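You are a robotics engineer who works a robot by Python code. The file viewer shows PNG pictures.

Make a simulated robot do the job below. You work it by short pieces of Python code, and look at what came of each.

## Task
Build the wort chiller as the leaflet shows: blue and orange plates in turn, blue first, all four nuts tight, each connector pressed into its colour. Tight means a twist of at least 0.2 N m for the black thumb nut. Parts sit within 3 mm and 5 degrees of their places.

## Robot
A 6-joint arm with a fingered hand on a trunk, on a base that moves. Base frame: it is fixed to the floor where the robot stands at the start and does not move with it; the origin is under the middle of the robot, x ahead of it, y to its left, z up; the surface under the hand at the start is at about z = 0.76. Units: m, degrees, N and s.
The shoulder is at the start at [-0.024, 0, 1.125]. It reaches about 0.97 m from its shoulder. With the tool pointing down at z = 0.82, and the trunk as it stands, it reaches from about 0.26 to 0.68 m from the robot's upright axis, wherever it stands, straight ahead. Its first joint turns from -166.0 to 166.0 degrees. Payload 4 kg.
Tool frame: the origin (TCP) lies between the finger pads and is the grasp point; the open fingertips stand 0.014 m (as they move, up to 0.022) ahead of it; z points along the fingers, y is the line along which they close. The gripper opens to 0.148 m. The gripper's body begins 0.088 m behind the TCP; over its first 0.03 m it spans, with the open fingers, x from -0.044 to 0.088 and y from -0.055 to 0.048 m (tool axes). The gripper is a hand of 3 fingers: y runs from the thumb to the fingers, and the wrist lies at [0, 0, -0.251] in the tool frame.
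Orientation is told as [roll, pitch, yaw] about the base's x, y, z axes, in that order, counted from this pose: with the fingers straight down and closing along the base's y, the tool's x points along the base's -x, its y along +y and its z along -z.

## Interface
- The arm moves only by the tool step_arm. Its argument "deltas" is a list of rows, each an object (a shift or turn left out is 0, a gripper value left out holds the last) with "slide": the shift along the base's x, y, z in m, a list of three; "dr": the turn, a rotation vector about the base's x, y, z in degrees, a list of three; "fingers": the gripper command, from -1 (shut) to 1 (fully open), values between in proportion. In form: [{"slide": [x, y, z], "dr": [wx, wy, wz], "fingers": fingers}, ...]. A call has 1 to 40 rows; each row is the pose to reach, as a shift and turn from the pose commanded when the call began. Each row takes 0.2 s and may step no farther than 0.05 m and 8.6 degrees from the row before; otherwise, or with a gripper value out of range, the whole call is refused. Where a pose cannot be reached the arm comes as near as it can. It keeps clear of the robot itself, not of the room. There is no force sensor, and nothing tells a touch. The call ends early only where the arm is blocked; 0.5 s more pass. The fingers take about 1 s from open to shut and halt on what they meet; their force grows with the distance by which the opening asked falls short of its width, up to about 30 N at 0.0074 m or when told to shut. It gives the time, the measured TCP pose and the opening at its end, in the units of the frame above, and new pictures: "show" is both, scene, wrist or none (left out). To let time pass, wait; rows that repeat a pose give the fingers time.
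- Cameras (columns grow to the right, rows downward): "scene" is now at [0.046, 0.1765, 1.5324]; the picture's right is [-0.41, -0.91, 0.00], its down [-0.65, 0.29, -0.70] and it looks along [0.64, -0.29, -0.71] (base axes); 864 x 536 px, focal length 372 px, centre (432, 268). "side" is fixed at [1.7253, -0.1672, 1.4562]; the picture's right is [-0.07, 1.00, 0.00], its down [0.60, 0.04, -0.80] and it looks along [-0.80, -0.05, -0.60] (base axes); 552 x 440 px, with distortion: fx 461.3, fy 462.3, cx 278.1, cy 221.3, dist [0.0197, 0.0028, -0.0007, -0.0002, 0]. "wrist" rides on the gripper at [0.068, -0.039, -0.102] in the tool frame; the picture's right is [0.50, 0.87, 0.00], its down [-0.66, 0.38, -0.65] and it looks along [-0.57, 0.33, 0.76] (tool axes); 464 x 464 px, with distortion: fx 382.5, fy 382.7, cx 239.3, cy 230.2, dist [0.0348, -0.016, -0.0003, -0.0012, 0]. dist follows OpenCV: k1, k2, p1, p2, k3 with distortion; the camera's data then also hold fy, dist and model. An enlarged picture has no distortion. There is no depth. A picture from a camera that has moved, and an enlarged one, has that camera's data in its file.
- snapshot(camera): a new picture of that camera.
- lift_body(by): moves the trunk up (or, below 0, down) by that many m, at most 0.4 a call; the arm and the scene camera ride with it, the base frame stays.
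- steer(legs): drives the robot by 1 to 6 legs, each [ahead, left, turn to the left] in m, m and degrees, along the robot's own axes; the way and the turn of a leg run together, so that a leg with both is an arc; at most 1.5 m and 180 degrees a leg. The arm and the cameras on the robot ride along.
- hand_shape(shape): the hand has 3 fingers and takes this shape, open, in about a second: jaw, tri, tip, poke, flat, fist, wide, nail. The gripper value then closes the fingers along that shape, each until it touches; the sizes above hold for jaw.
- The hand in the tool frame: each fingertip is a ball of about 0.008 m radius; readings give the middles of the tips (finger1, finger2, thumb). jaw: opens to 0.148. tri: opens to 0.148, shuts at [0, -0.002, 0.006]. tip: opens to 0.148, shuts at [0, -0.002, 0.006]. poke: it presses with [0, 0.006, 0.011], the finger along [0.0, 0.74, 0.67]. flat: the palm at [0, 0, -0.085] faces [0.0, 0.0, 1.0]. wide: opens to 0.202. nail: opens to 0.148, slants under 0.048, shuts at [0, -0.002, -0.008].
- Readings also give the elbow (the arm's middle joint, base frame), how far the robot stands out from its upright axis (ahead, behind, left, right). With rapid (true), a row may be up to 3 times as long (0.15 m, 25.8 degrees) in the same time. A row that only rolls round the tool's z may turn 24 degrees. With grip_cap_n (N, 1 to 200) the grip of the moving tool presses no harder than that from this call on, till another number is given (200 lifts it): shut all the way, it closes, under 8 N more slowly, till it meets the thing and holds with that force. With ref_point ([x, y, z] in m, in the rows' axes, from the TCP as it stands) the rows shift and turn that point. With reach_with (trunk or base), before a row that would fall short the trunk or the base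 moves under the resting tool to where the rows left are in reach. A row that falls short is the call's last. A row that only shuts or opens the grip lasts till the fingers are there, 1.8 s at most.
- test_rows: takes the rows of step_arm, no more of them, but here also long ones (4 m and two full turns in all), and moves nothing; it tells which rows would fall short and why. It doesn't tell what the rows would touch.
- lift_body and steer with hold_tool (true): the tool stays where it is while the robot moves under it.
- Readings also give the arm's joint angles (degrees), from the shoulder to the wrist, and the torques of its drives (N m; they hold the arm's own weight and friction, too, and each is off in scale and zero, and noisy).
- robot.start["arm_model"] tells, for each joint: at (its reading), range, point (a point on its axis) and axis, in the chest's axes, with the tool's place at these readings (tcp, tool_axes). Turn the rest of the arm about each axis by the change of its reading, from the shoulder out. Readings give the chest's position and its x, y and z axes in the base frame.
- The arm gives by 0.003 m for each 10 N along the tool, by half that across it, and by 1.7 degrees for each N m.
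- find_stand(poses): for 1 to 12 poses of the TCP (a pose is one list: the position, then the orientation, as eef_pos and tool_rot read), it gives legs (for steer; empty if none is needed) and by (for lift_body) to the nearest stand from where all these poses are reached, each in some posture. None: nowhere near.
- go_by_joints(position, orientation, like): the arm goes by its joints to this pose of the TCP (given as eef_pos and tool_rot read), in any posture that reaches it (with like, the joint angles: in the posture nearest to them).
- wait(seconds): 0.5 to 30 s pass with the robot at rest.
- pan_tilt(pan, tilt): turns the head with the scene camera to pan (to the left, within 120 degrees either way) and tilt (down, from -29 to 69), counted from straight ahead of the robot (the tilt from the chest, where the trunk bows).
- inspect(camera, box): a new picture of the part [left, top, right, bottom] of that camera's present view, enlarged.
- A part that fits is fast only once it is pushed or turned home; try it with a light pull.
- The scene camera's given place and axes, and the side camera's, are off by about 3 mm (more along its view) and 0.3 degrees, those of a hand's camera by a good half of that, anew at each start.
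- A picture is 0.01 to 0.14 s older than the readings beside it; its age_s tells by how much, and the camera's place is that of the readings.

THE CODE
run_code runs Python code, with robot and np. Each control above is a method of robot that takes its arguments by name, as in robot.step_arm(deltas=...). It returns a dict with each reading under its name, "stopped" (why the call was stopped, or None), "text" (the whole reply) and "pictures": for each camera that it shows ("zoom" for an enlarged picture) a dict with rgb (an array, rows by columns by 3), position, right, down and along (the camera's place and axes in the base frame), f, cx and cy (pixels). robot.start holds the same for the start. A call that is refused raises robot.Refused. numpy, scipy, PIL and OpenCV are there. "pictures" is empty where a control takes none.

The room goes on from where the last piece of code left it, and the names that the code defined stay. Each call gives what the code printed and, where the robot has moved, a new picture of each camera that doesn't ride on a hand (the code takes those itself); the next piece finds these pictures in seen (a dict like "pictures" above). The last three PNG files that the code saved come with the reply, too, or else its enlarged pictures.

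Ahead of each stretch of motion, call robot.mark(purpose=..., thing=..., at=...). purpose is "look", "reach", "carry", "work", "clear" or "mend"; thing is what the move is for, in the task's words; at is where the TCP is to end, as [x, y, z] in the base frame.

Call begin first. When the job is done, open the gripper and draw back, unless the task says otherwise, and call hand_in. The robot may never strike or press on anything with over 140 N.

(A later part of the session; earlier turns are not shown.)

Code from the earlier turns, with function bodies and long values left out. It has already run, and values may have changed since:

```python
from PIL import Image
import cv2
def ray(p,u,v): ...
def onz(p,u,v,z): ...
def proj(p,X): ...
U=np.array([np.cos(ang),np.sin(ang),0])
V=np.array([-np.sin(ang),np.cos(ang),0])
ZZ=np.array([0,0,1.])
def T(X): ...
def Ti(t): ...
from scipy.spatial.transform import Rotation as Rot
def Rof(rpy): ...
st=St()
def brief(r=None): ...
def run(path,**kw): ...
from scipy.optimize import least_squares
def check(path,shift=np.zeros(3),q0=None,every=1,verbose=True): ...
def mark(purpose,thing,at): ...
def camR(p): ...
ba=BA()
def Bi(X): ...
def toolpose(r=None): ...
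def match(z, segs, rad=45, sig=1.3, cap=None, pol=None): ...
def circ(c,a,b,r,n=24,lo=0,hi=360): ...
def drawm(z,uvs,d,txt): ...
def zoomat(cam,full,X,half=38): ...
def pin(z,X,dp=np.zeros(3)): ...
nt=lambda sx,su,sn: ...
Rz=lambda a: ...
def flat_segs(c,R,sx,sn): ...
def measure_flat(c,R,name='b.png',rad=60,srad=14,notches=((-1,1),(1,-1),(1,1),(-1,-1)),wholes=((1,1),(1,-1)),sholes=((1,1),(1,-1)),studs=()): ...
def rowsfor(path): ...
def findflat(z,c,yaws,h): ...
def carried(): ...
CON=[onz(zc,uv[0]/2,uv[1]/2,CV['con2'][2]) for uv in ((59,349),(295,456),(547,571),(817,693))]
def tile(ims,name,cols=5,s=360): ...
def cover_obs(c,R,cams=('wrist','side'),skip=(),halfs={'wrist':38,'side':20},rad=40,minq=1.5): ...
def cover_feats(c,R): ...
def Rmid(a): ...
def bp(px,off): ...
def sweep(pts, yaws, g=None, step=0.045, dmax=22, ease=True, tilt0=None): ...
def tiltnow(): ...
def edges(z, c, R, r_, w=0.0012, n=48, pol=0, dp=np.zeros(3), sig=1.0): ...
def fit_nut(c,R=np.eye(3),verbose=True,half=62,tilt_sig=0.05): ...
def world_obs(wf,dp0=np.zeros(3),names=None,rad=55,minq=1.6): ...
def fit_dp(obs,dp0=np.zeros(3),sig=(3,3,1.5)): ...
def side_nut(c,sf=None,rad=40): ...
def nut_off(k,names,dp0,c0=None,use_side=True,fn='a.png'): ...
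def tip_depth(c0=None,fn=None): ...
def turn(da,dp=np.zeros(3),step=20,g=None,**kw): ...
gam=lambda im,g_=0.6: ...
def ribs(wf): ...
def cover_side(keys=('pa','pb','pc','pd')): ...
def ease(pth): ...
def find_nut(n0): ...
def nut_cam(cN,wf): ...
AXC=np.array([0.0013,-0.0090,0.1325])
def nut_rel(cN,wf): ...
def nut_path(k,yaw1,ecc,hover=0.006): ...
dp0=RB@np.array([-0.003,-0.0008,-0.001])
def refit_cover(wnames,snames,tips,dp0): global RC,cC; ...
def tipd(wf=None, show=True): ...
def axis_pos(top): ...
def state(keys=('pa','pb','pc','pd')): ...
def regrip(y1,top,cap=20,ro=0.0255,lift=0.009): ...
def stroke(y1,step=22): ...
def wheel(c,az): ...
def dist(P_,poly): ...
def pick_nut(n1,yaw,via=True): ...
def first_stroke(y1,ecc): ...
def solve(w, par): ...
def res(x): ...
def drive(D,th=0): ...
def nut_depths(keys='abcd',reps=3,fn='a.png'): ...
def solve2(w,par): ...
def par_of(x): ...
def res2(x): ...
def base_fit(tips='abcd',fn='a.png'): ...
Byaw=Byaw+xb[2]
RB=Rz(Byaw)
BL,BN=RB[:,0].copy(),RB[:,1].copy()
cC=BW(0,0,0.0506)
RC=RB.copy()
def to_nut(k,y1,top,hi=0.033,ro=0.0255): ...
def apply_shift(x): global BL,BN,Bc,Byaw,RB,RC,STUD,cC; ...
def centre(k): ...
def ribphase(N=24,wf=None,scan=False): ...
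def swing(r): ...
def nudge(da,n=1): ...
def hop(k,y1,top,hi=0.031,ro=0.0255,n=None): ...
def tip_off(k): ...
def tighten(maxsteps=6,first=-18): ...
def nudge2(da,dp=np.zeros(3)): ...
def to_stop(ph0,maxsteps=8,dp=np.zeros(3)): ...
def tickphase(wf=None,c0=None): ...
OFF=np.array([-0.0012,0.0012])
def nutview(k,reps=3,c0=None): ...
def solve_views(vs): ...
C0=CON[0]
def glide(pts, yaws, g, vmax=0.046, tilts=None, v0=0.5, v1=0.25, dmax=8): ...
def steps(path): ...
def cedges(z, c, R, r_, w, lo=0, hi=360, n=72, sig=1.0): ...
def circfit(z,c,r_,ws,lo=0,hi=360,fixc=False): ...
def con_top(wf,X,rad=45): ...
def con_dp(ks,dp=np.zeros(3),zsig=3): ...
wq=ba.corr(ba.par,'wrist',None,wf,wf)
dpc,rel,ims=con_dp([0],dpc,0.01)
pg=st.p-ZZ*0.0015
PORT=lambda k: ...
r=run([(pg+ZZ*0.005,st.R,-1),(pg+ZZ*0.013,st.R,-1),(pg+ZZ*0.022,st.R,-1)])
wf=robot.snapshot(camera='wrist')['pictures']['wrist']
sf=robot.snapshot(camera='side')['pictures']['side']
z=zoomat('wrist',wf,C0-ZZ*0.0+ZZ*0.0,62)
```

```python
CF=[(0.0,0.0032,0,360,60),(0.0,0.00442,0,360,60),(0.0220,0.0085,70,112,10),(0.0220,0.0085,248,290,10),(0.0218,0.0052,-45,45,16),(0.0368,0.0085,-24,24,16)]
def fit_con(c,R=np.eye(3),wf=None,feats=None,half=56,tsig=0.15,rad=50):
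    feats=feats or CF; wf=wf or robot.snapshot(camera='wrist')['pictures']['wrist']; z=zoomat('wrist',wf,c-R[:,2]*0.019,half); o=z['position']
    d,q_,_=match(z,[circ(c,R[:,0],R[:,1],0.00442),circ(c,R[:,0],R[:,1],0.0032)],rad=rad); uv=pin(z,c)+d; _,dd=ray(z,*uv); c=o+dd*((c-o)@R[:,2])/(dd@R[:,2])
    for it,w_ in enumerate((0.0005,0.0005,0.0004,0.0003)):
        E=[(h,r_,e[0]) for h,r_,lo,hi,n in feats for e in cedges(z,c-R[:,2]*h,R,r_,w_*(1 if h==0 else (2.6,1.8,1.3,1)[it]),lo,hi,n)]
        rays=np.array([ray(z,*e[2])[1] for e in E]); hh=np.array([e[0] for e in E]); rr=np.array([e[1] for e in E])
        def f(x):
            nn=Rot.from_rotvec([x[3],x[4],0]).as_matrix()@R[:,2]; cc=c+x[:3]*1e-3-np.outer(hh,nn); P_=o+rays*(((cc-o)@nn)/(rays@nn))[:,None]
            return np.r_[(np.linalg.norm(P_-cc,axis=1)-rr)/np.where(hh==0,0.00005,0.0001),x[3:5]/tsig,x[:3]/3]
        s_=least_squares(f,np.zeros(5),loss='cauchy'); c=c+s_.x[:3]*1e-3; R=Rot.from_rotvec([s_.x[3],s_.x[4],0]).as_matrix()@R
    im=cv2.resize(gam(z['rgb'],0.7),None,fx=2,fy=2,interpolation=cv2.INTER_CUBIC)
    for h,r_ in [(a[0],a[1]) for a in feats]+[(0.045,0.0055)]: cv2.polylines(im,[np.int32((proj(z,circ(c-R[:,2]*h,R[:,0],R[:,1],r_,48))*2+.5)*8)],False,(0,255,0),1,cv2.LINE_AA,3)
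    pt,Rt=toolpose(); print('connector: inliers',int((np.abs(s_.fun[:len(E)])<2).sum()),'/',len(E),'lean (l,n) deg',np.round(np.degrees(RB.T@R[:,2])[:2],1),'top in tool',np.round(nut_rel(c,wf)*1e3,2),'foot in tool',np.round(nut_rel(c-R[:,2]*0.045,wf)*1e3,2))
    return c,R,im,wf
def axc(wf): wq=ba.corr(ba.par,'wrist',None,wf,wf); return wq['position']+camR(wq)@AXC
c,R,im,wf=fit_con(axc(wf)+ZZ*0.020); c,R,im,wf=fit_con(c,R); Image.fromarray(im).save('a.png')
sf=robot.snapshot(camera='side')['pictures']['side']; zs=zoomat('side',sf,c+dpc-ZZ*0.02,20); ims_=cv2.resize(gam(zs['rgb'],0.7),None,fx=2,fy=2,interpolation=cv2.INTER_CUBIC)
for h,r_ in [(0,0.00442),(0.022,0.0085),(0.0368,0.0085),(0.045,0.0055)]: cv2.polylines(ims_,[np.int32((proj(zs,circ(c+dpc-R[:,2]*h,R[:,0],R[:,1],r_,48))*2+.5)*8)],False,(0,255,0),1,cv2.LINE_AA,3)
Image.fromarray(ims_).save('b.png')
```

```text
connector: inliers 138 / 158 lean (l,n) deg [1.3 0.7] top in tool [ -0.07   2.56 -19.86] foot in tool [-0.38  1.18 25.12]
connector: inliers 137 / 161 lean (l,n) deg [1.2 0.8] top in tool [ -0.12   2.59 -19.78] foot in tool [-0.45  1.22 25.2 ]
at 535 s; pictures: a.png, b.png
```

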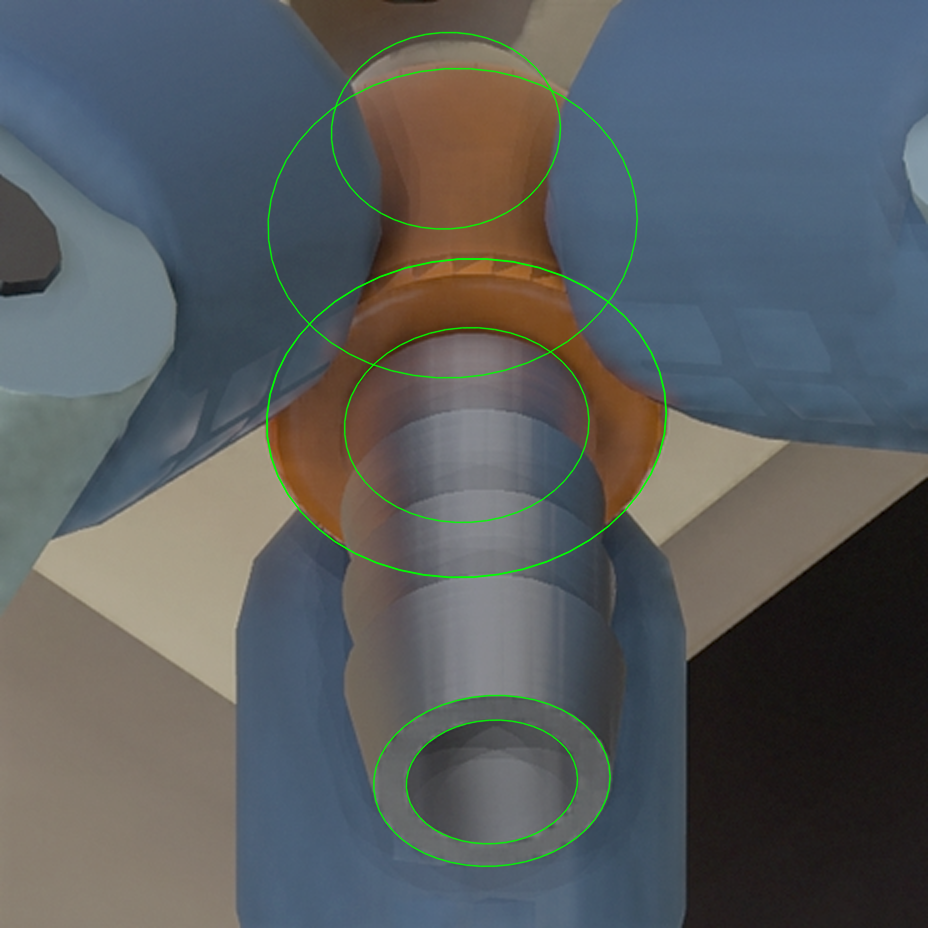

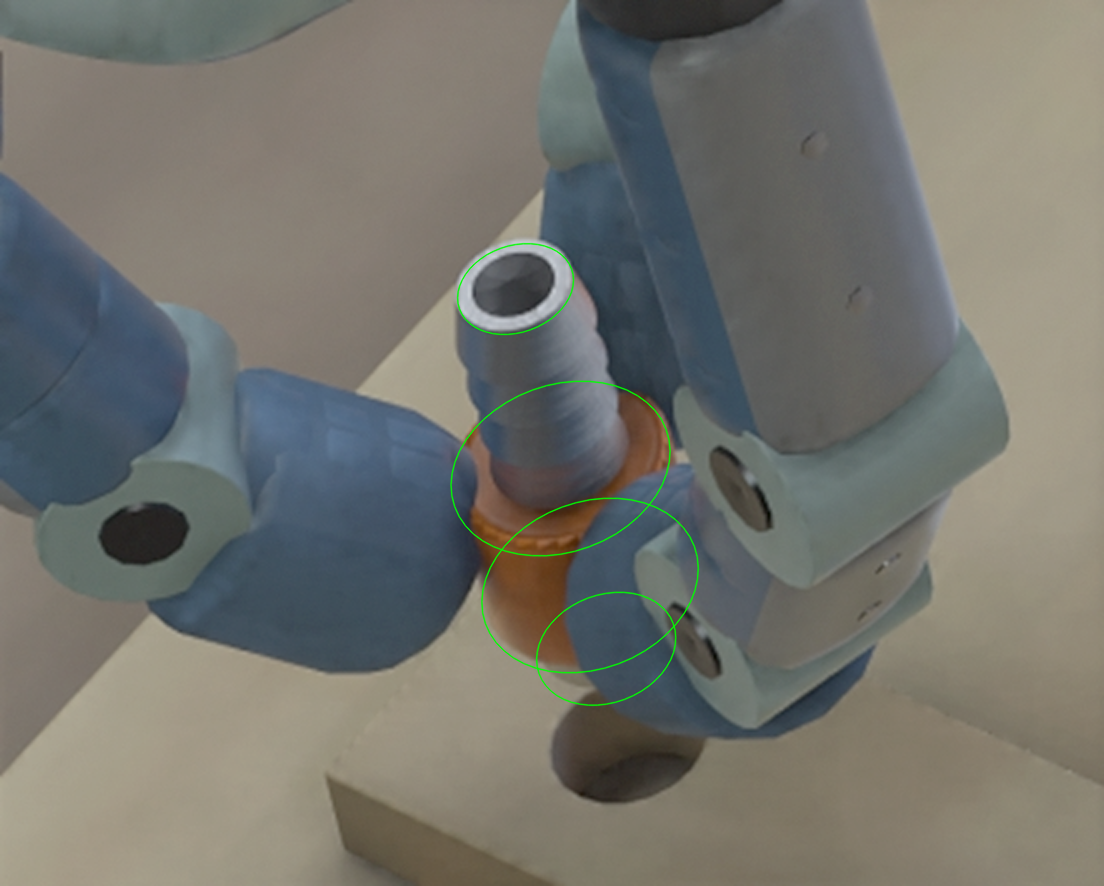

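```python
HL=0.046
def hold(c,R,wf):
    Rt=toolpose()[1]; st.ctop=nut_rel(c,wf); st.cax=Rt.T@R[:,2]
def upright(yaw,R0=None):
    R0=Rof([0,0,yaw]) if R0 is None else R0; a=R0@st.cax; v=np.cross(a,ZZ); tv=v/np.linalg.norm(v)*np.arcsin(np.linalg.norm(v))
    return Rot.from_rotvec(tv).as_matrix()@R0,tv
def place_pose(k,yaw,gap):
    R1,tv=upright(yaw); return PORT(k)+ZZ*gap-R1@(st.ctop-st.cax*HL)+BL*OFF[0]+BN*OFF[1]-ZZ*0.001,R1,tv
hold(c,R,wf); OFF=np.array([0.0,0.0005])
yw=Byaw; pe,R1,tv=place_pose('pa',yw,0.007); s0=st.p.copy(); print(T(pe),np.degrees(tv),Byaw)
pts=[s0,Ti(T(s0)+[-0.02,0.004,0.035]),Ti([1.05,0.17,0.895]),Ti([0.72,0.25,0.902]),pe+ZZ*0.032+U*0.03-V*0.005,pe+ZZ*0.012,pe]
pathB=glide(pts,[-100,-98,-80,-50,yw-2,yw,yw],-1,tilts=[0*tv,0*tv,0.3*tv,0.8*tv,tv,tv,tv]); print(steps(pathB),len(pathB)); q=check(pathB,every=2)
for p_,R_,_ in pathB[-7:]: print(np.round(Bi(p_+R_@(st.ctop-st.cax*HL))*1e3,1))
print(robot.test_rows(deltas=rowsfor(pathB+[(pe-ZZ*0.025,R1,-1)]))['text'])
```

```text
[0.5536 0.2794 0.857 ] [ 1.6378 -0.7162  0.    ] -37.24663314915401
(np.float64(0.047), np.float64(3.8)) 20
0 [1.2634 0.107  0.8391] [155.  72.  58.   4.  57.  30.] err 0.0000 forearm 0.372 hand 0.419
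2 [1.2019 0.1234 0.8734] [151.  64.  69.   5.  54.  28.] err 0.0000 forearm 0.351 hand 0.357
4 [1.116  0.1504 0.8897] [143.  58.  77.   6.  51.  28.] err 0.0000 forearm 0.297 hand 0.270
6 [1.0306 0.1753 0.8958] [135.  54.  82.   7.  49.  28.] err 0.0000 forearm 0.234 hand 0.190
8 [0.9485 0.1969 0.8986] [126.  52.  84.   8.  48.  27.] err 0.0000 forearm 0.175 hand 0.125
10 [0.8656 0.2175 0.9006] [118.  52.  83.   9.  49.  28.] err 0.0000 forearm 0.128 hand 0.090
12 [0.7823 0.2367 0.9017] [110.  53.  78.   9.  51.  29.] err 0.0000 forearm 0.111 hand 0.067
14 [0.6988 0.2542 0.9017] [103.  55.  71.   9.  55.  30.] err 0.0000 forearm 0.117 hand 0.082
16 [0.6136 0.2693 0.8943] [96. 61. 59.  8. 60. 31.] err 0.0000 forearm 0.114 hand 0.098
18 [0.5536 0.2794 0.8679] [91. 69. 46.  8. 64. 32.] err 0.0000 forearm 0.089 hand 0.110
19 [0.5536 0.2794 0.857 ] [91. 70. 46.  8. 63. 32.] err 0.0000 forearm 0.081 hand 0.109
[101.8  -2.  101.6]
[ 59.   -4.  101.4]
[15.3 -6.8 98.9]
[-27.4 -10.1  94. ]
[-68.2 -13.4  85.4]
[-88.2 -15.   67.6]
[-88.2 -15.   56.7]
every row is in reach
fingertips at the last pose, as now bent (base frame): [[0.614, 0.052, 0.828], [0.633, 0.038, 0.827], [0.612, 0.03, 0.827]]
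at 535 s; pictures: scene, side
```

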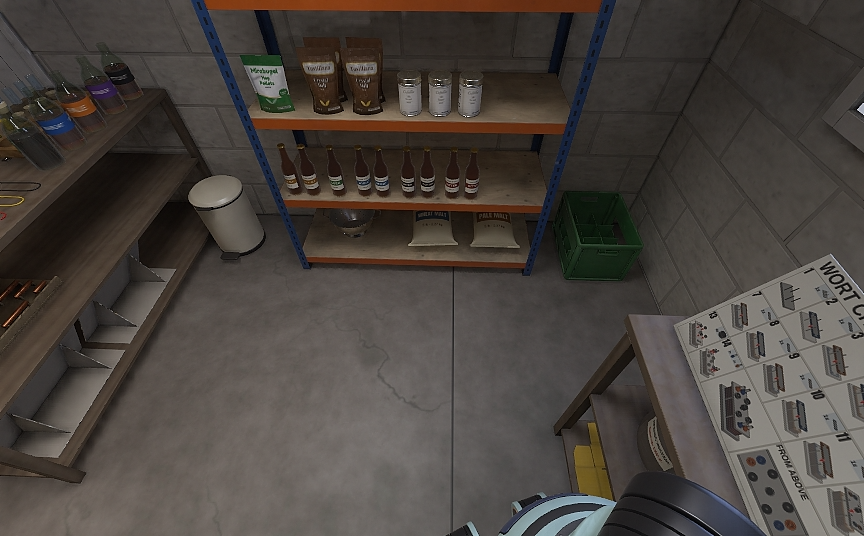

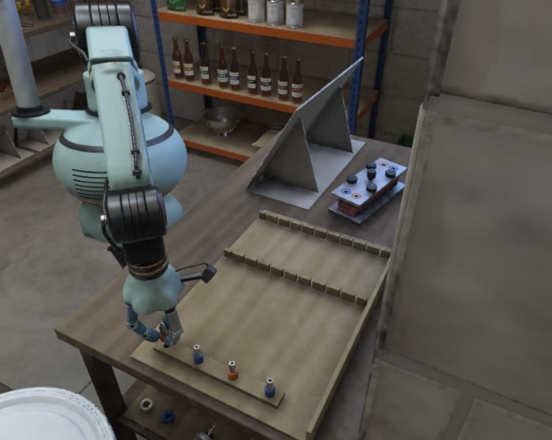

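```python
r=run(pathB); st.yaw=yw; brief(r); print(r['joint torques'],swing(r))
def in_hand(wf=None):
    wf=wf or robot.snapshot(camera='wrist')['pictures']['wrist']; Rt=toolpose()[1]; c=axc(wf)+Rt@st.ctop; a=Rt@st.cax; v=np.cross(ZZ,a)
    c,R,im,wf=fit_con(c,Rot.from_rotvec(v).as_matrix(),wf); hold(c,R,wf); return c,R,im,wf
c,R,im,wf=in_hand()
ow,ims=world_obs(wf,dp0,names=['pa','pb','pc','pd','ta','tb','tc','td'],rad=60)
tile([gam(wf['rgb']),im],'a.png',2,800); tile(ims,'b.png',4,450)
```

```text
t 539.3 T [0.5529 0.2794 0.8592] rot [1.8, 0.6, -37.3] gap 0.0123 q [90.7, 69.0, 0.0, 46.7, 7.9, 62.7, 32.2] stop None
[3.54, -27.71, 0.45, -6.54, 0.01, -0.09, 0.04] (array([-2., -0.,  0.]), array([13.7, 14.3, 12.3]))
connector: inliers 151 / 160 lean (l,n) deg [ 0.2 -0.4] top in tool [ -0.06   2.66 -19.91] foot in tool [-0.4   1.53 25.07]
at 539 s; pictures: scene, side, a.png, b.png
```

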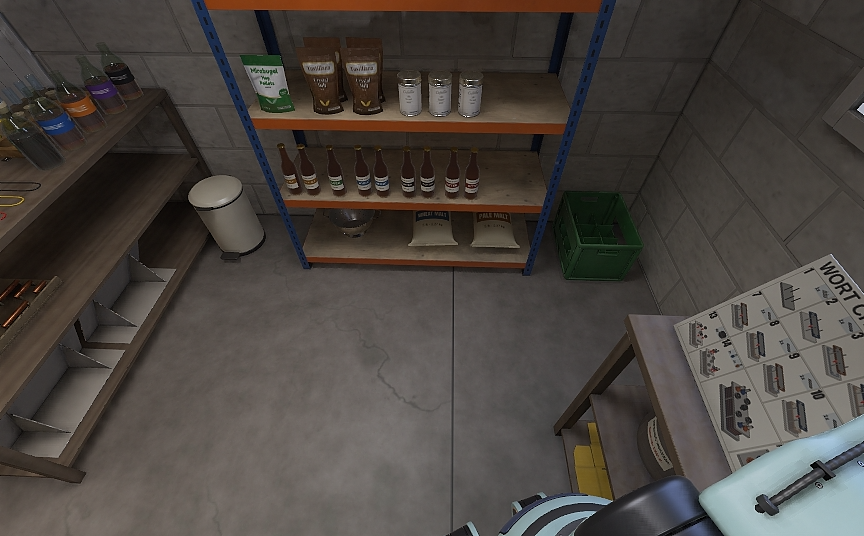

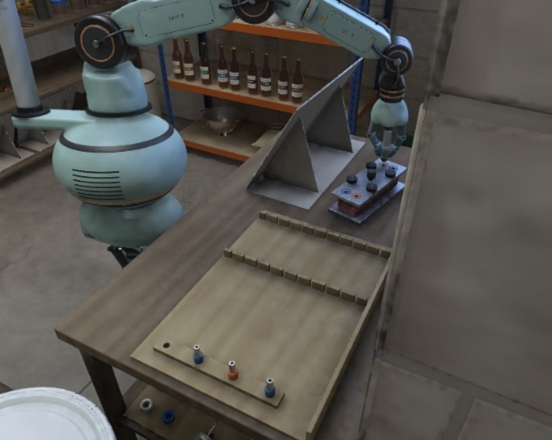

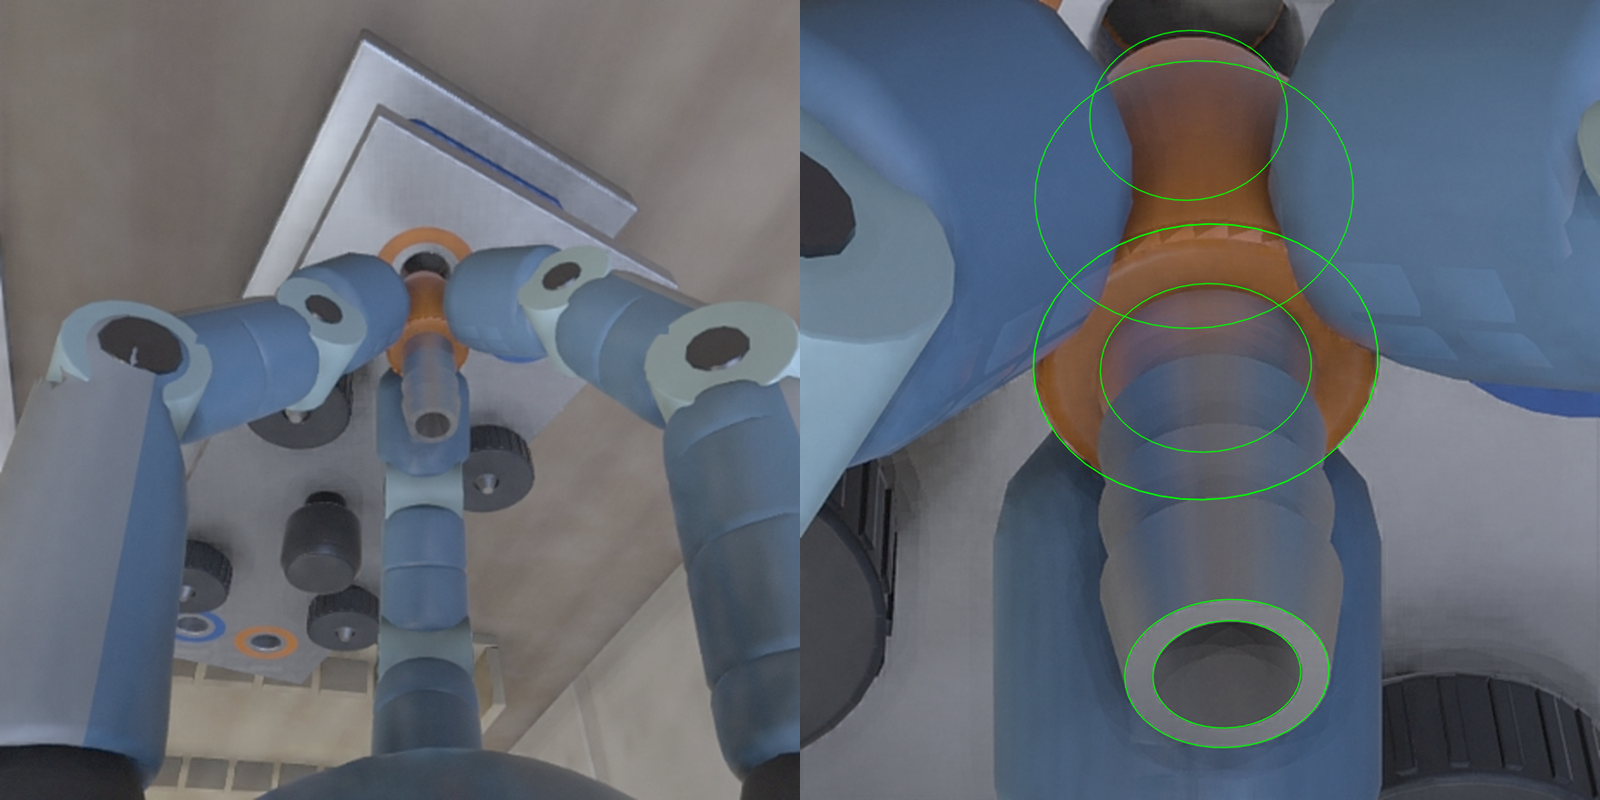

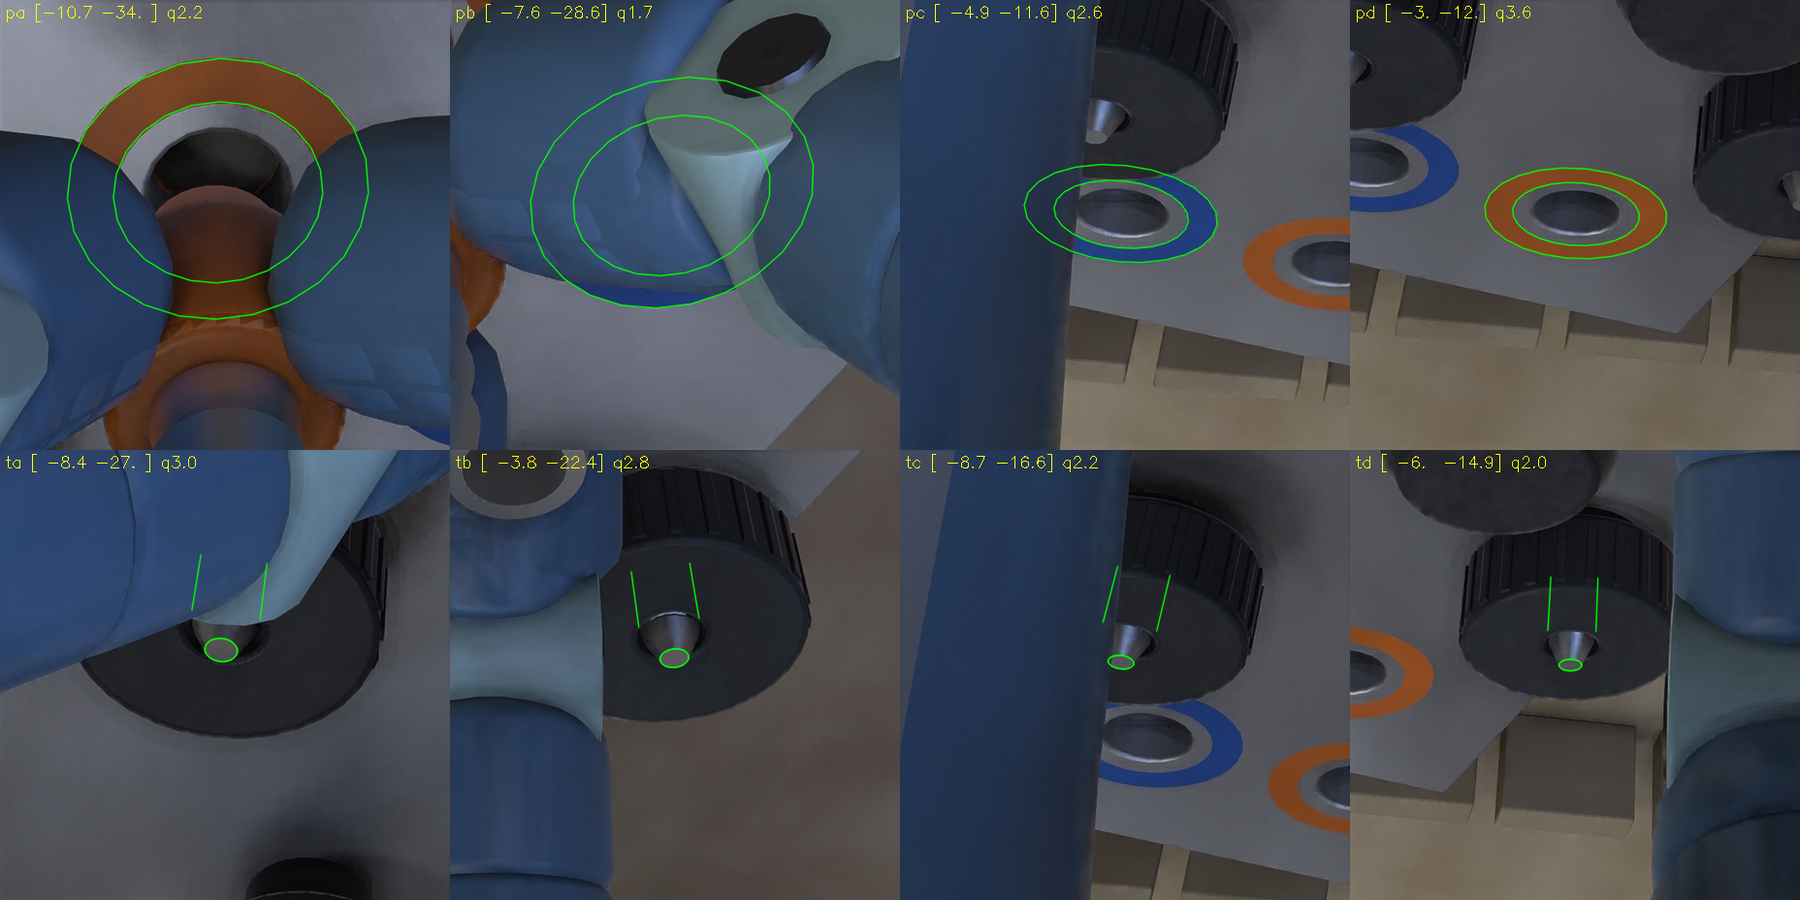

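```python
def foot_off(k,c,R,ow,dp=None):
    dp,res=fit_dp(ow,dp0 if dp is None else dp,sig=(5,5,3)); Pw=PORT(k)-dp
    for nm,z,X,uv in ow:
        if nm==k: Pw=onz(z,uv[0],uv[1],Pw[2])
    off=RB.T@(c-R[:,2]*HL-Pw); print('dp',np.round(RB.T@dp*1e3,1),res,'\nfoot - port (l,n,z) mm',np.round(off*1e3,2),'port direct vs model',np.round(RB.T@(Pw-PORT(k)+dp)*1e3,2)); return off,dp,Pw
off,dpw,Pw=foot_off('pa',c,R,ow)
sf=robot.snapshot(camera='side')['pictures']['side']; zs=zoomat('side',sf,PORT('pa')+ZZ*0.018,16); im_=cv2.resize(gam(zs['rgb'],0.7),None,fx=2,fy=2,interpolation=cv2.INTER_CUBIC)
for h,r_ in [(0,0.00442),(0.022,0.0085),(0.0368,0.0085),(0.044,0.0055)]: cv2.polylines(im_,[np.int32((proj(zs,circ(c+dpw-R[:,2]*h,R[:,0],R[:,1],r_,48))*2+.5)*8)],False,(0,255,0),1,cv2.LINE_AA,3)
cv2.polylines(im_,[np.int32((proj(zs,circ(Pw+dpw,BL,BN,0.0125,48))*2+.5)*8)],False,(0,255,0),1,cv2.LINE_AA,3)
Image.fromarray(im_).save('a.png')
```

```text
dp [-1.   0.9 -0.4] {'pa': 4.8, 'pb': 3.6, 'pc': 3.8, 'pd': 3.6, 'ta': 1.1, 'tb': 0.7, 'tc': 0.9, 'td': 0.3} 
foot - port (l,n,z) mm [ 0.45 -0.59  5.91] port direct vs model [-0.07 -0.47  0.  ]
at 539 s; pictures: a.png
```

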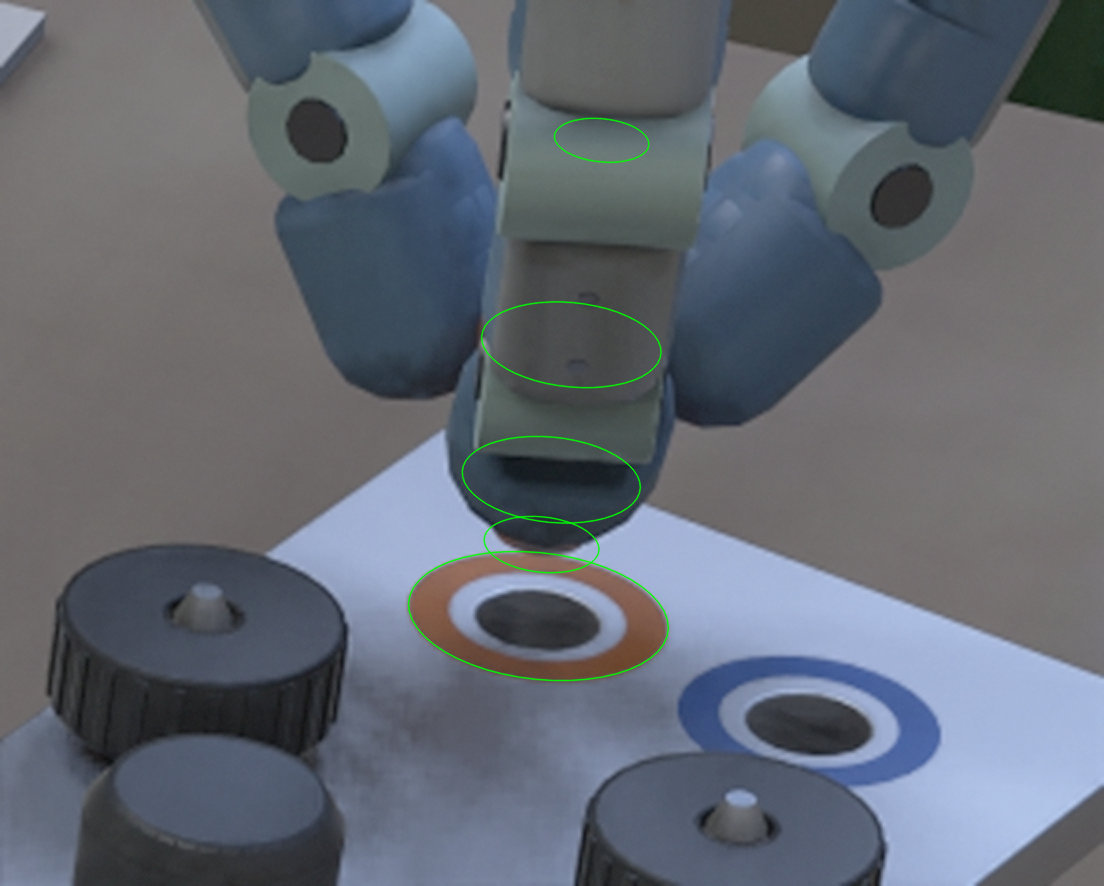

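```python
def seat_state(k,dp,names):
    c,R,im,wf=in_hand(); ow,ims=world_obs(wf,dp,names=names,rad=40); dp,res=fit_dp(ow,dp,sig=(3,3,1.5))
    top=RB.T@(c+dp-PORT(k)); bot=RB.T@(c-R[:,2]*0.038+dp-PORT(k)); print('dp',np.round(RB.T@dp*1e3,1),res,'\nbody bottom - port',np.round(bot*1e3,2),'top',np.round(top*1e3,2)); return c,R,dp,bot,[gam(wf['rgb']),im]
cC=cC-BN*0.00045
p1=st.p-BL*off[0]-BN*off[1]; mark('carry','orange connector',p1-ZZ*0.014)
r=run([(p1-ZZ*0.003,st.R,-1),(p1-ZZ*0.007,st.R,-1),(p1-ZZ*0.011,st.R,-1)]); brief(r); print(r['joint torques'],swing(r))
c,R,dpw,bot,ims=seat_state('pa',dpw,['pa','pd','ta','tb','td']); tile(ims,'a.png',2,800)
```

```text
t 540.3 T [0.5545 0.2787 0.8485] rot [1.9, 0.6, -37.3] gap 0.0128 q [90.6, 70.2, 0.0, 46.1, 7.8, 62.2, 32.3] stop None
[1.54, -25.29, 0.2, -5.3, 0.4, -0.12, 0.05] (array([ 1., -0.,  1.]), array([14. , 14.3, 11.4]))
connector: inliers 155 / 162 lean (l,n) deg [-1.5 -1.1] top in tool [  1.03   2.28 -20.75] foot in tool [-0.61  1.61 24.21]
dp [ 0.4  0.  -0.3] {'pd': 6.0, 'ta': 1.7, 'tb': 1.0, 'td': 32.5} 
body bottom - port [0.53 0.04 4.22] top [-0.46 -0.66 42.2 ]
at 540 s; pictures: scene, side, a.png
```

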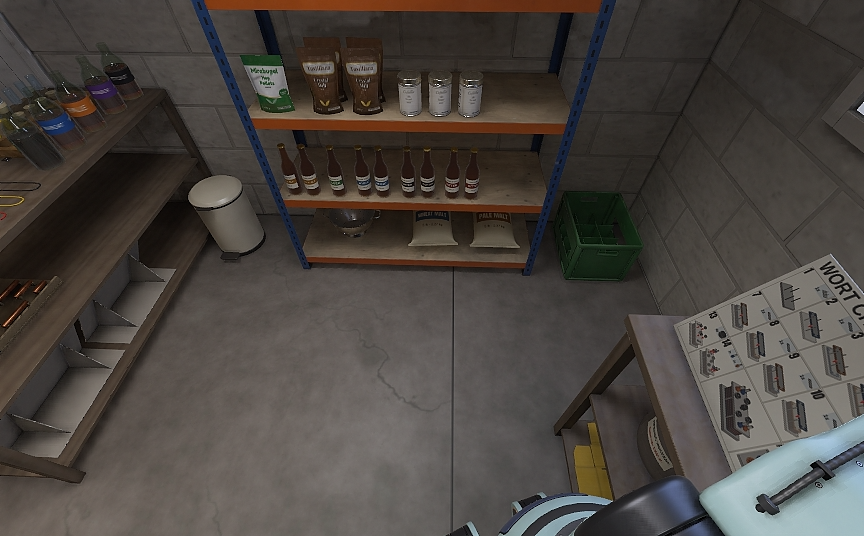

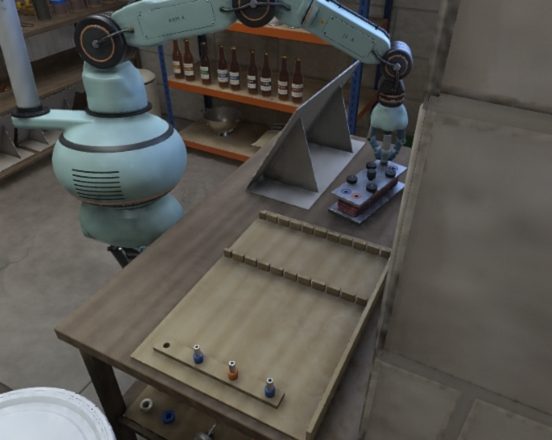

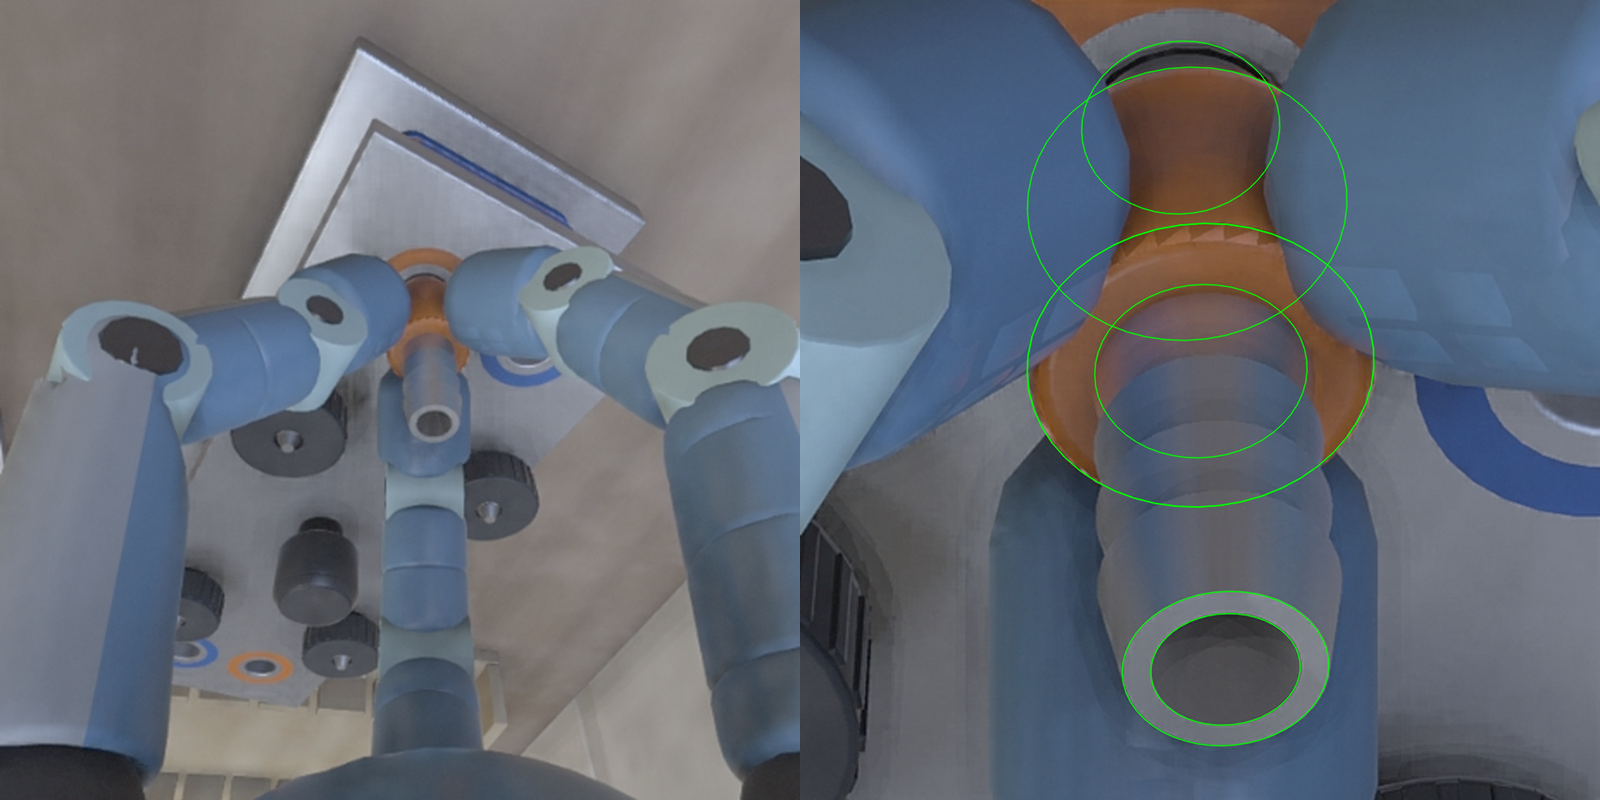

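```python
p2=st.p.copy(); mark('work','orange connector',p2-ZZ*0.005)
r=run([(p2-ZZ*0.002,st.R,-1),(p2-ZZ*0.005,st.R,-1),(p2-ZZ*0.008,st.R,-1)],grip_cap_n=22); brief(r); print(r['joint torques'],swing(r),r['fingertips'])
c,R,dpw,bot,ims=seat_state('pa',dpw,['pb','pd','ta','tb']); tile(ims,'a.png',2,800)
```

```text
t 541.2 T [0.5553 0.2786 0.8452] rot [2.1, 0.7, -37.2] gap 0.0136 q [90.6, 70.5, 0.0, 46.1, 7.9, 61.7, 32.2] stop None
[1.58, -18.89, 0.2, -3.3, 0.19, -0.26, 0.0] (array([-4., -0.,  1.]), array([13.1, 14.3, 11.4])) [[0.0117, 0.0058, 0.0054], [-0.0123, 0.0072, 0.0051], [0.0002, -0.0114, 0.005]]
connector: inliers 153 / 162 lean (l,n) deg [-0.9 -0.5] top in tool [  0.78   2.9  -21.66] foot in tool [-0.45  1.65 23.31]
dp [ 0.6  0.3 -0.5] {'pb': 1.0, 'pd': 5.9, 'ta': 0.4, 'tb': 0.9} 
body bottom - port [0.78 0.39 1.54] top [ 0.2   0.05 39.54]
at 541 s; pictures: scene, side, a.png
```

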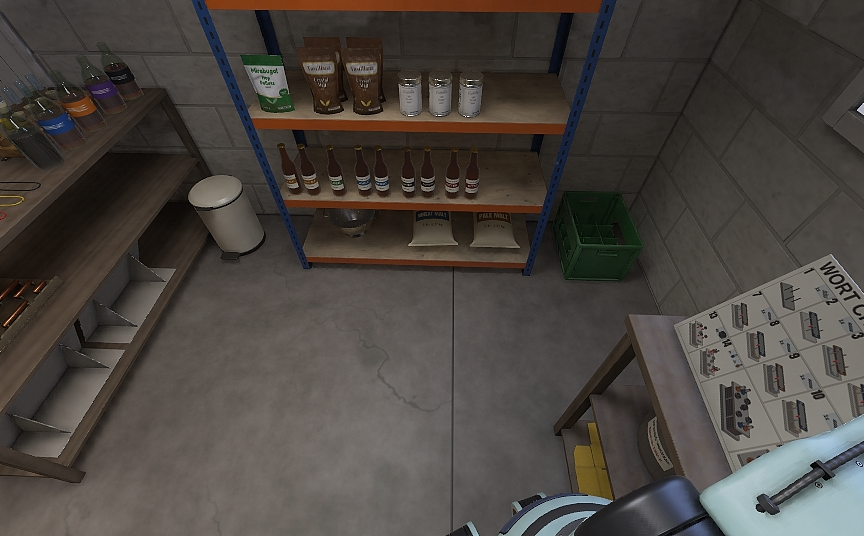

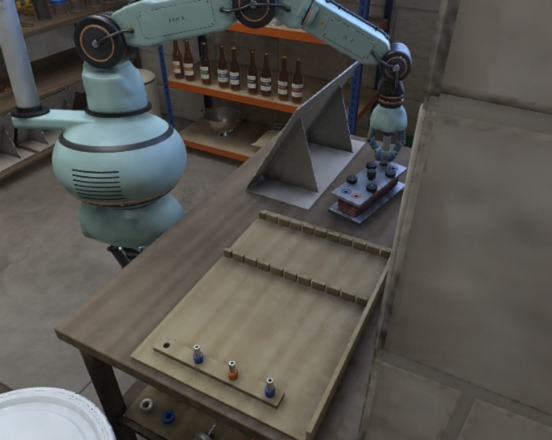

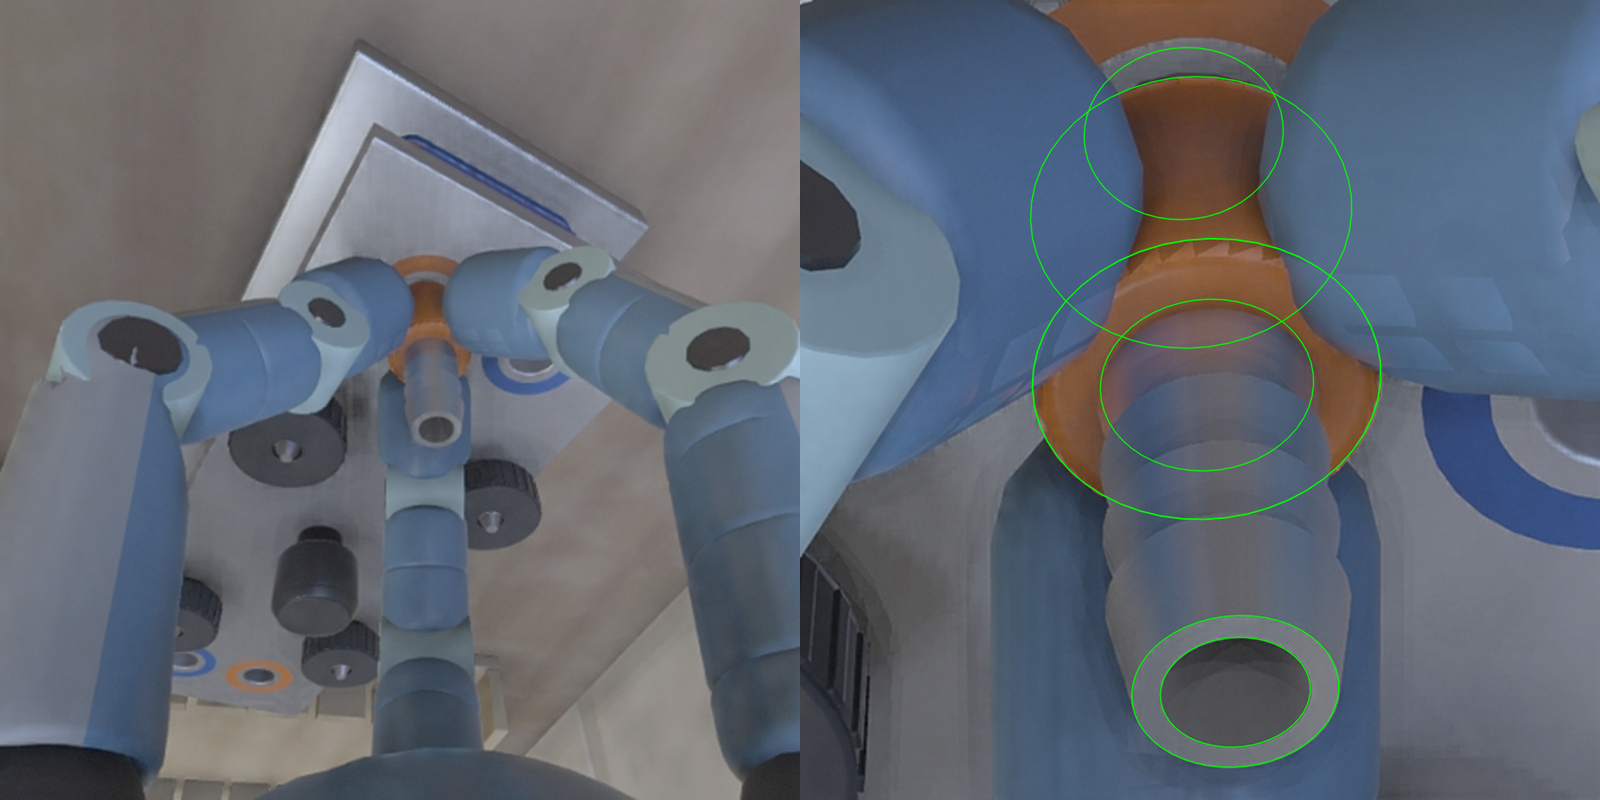

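```python
p2=st.p.copy()
r=run([(p2-ZZ*0.003,st.R,-1),(p2-ZZ*0.006,st.R,-1)]); brief(r); print(r['joint torques'],swing(r),r['fingertips'])
c,R,dpw,bot,ims=seat_state('pa',dpw,['pb','pd','ta','tb']); tile(ims,'a.png',2,800)
```

```text
t 542.1 T [0.5554 0.2791 0.8418] rot [2.1, 0.6, -37.3] gap 0.0139 q [90.6, 71.0, 0.0, 45.9, 7.9, 61.3, 32.2] stop None
[1.76, -17.73, 0.35, -2.03, 0.18, -0.4, 0.08] (array([-4., -0.,  1.]), array([13.1, 14.3, 11.4])) [[0.0117, 0.0058, 0.0054], [-0.0123, 0.0072, 0.0051], [0.0002, -0.0114, 0.005]]
connector: inliers 153 / 160 lean (l,n) deg [-0.6  0.2] top in tool [  0.45   3.27 -21.87] foot in tool [-0.47  1.48 23.09]
dp [ 0.9  0.7 -0.5] {'pb': 1.7, 'pd': 7.2, 'ta': 0.3, 'tb': 0.9} 
body bottom - port [ 1.07  0.61 -2.36] top [ 0.69  0.73 35.64]
at 542 s; pictures: scene, side, a.png
```

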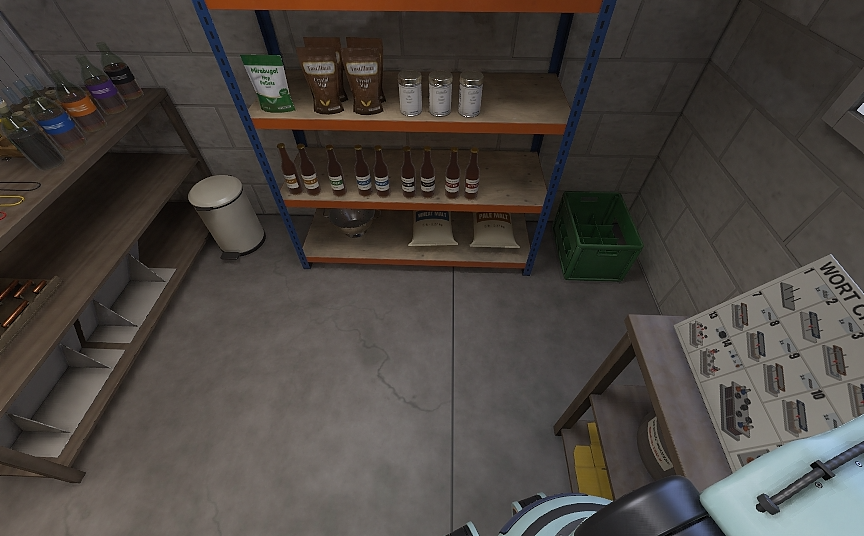

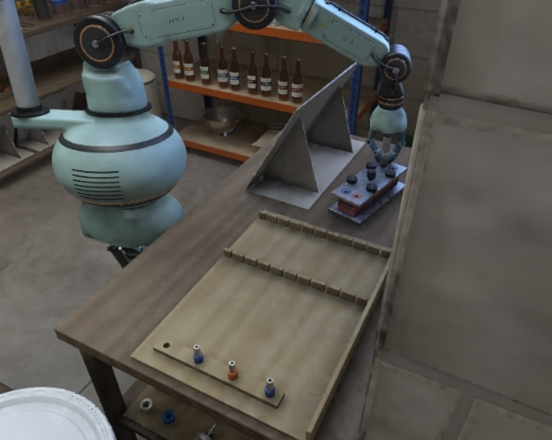

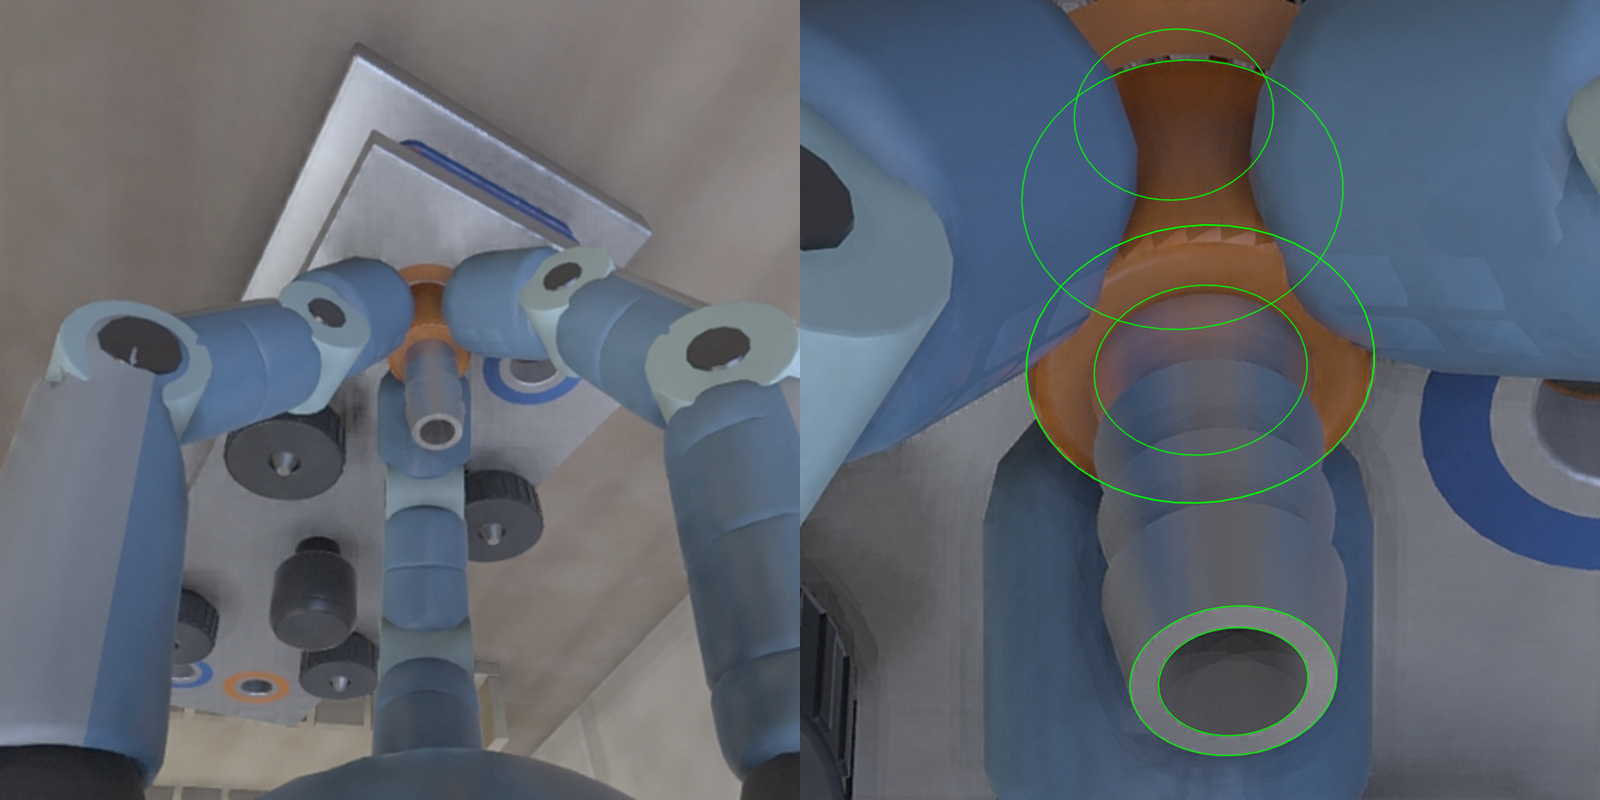

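```python
p2=st.p.copy()
r=run([(p2-ZZ*0.0025,st.R,-1),(p2-ZZ*0.005,st.R,-1)]); brief(r); print(r['joint torques'],swing(r),r['fingertips'],T(st.p))
c,R,dpw,bot,ims=seat_state('pa',dpw,['pb','pd','ta','tb']); tile(ims,'a.png',2,800)
```

```text
t 542.7 T [0.5545 0.2787 0.8408] rot [2.3, 0.9, -37.3] gap 0.0144 q [90.6, 71.1, 0.0, 45.9, 7.9, 61.1, 32.2] stop None
[0.56, -10.57, 0.23, 0.82, 0.14, -0.76, 0.14] (array([-4., -0.,  1.]), array([13. , 14.3, 11. ])) [[0.0117, 0.0057, 0.0034], [-0.0123, 0.0072, 0.0051], [0.0001, -0.011, 0.0038]] [0.5533 0.2801 0.827 ]
connector: inliers 151 / 156 lean (l,n) deg [-0.4  0.2] top in tool [  0.44   3.44 -22.39] foot in tool [-0.62  1.48 22.56]
dp [0.9 0.3 0.2] {'pb': 1.1, 'pd': 5.9, 'ta': 0.2, 'tb': 1.5} 
body bottom - port [ 1.19  0.74 -2.4 ] top [ 0.89  0.87 35.6 ]
at 543 s; pictures: scene, side, a.png
```

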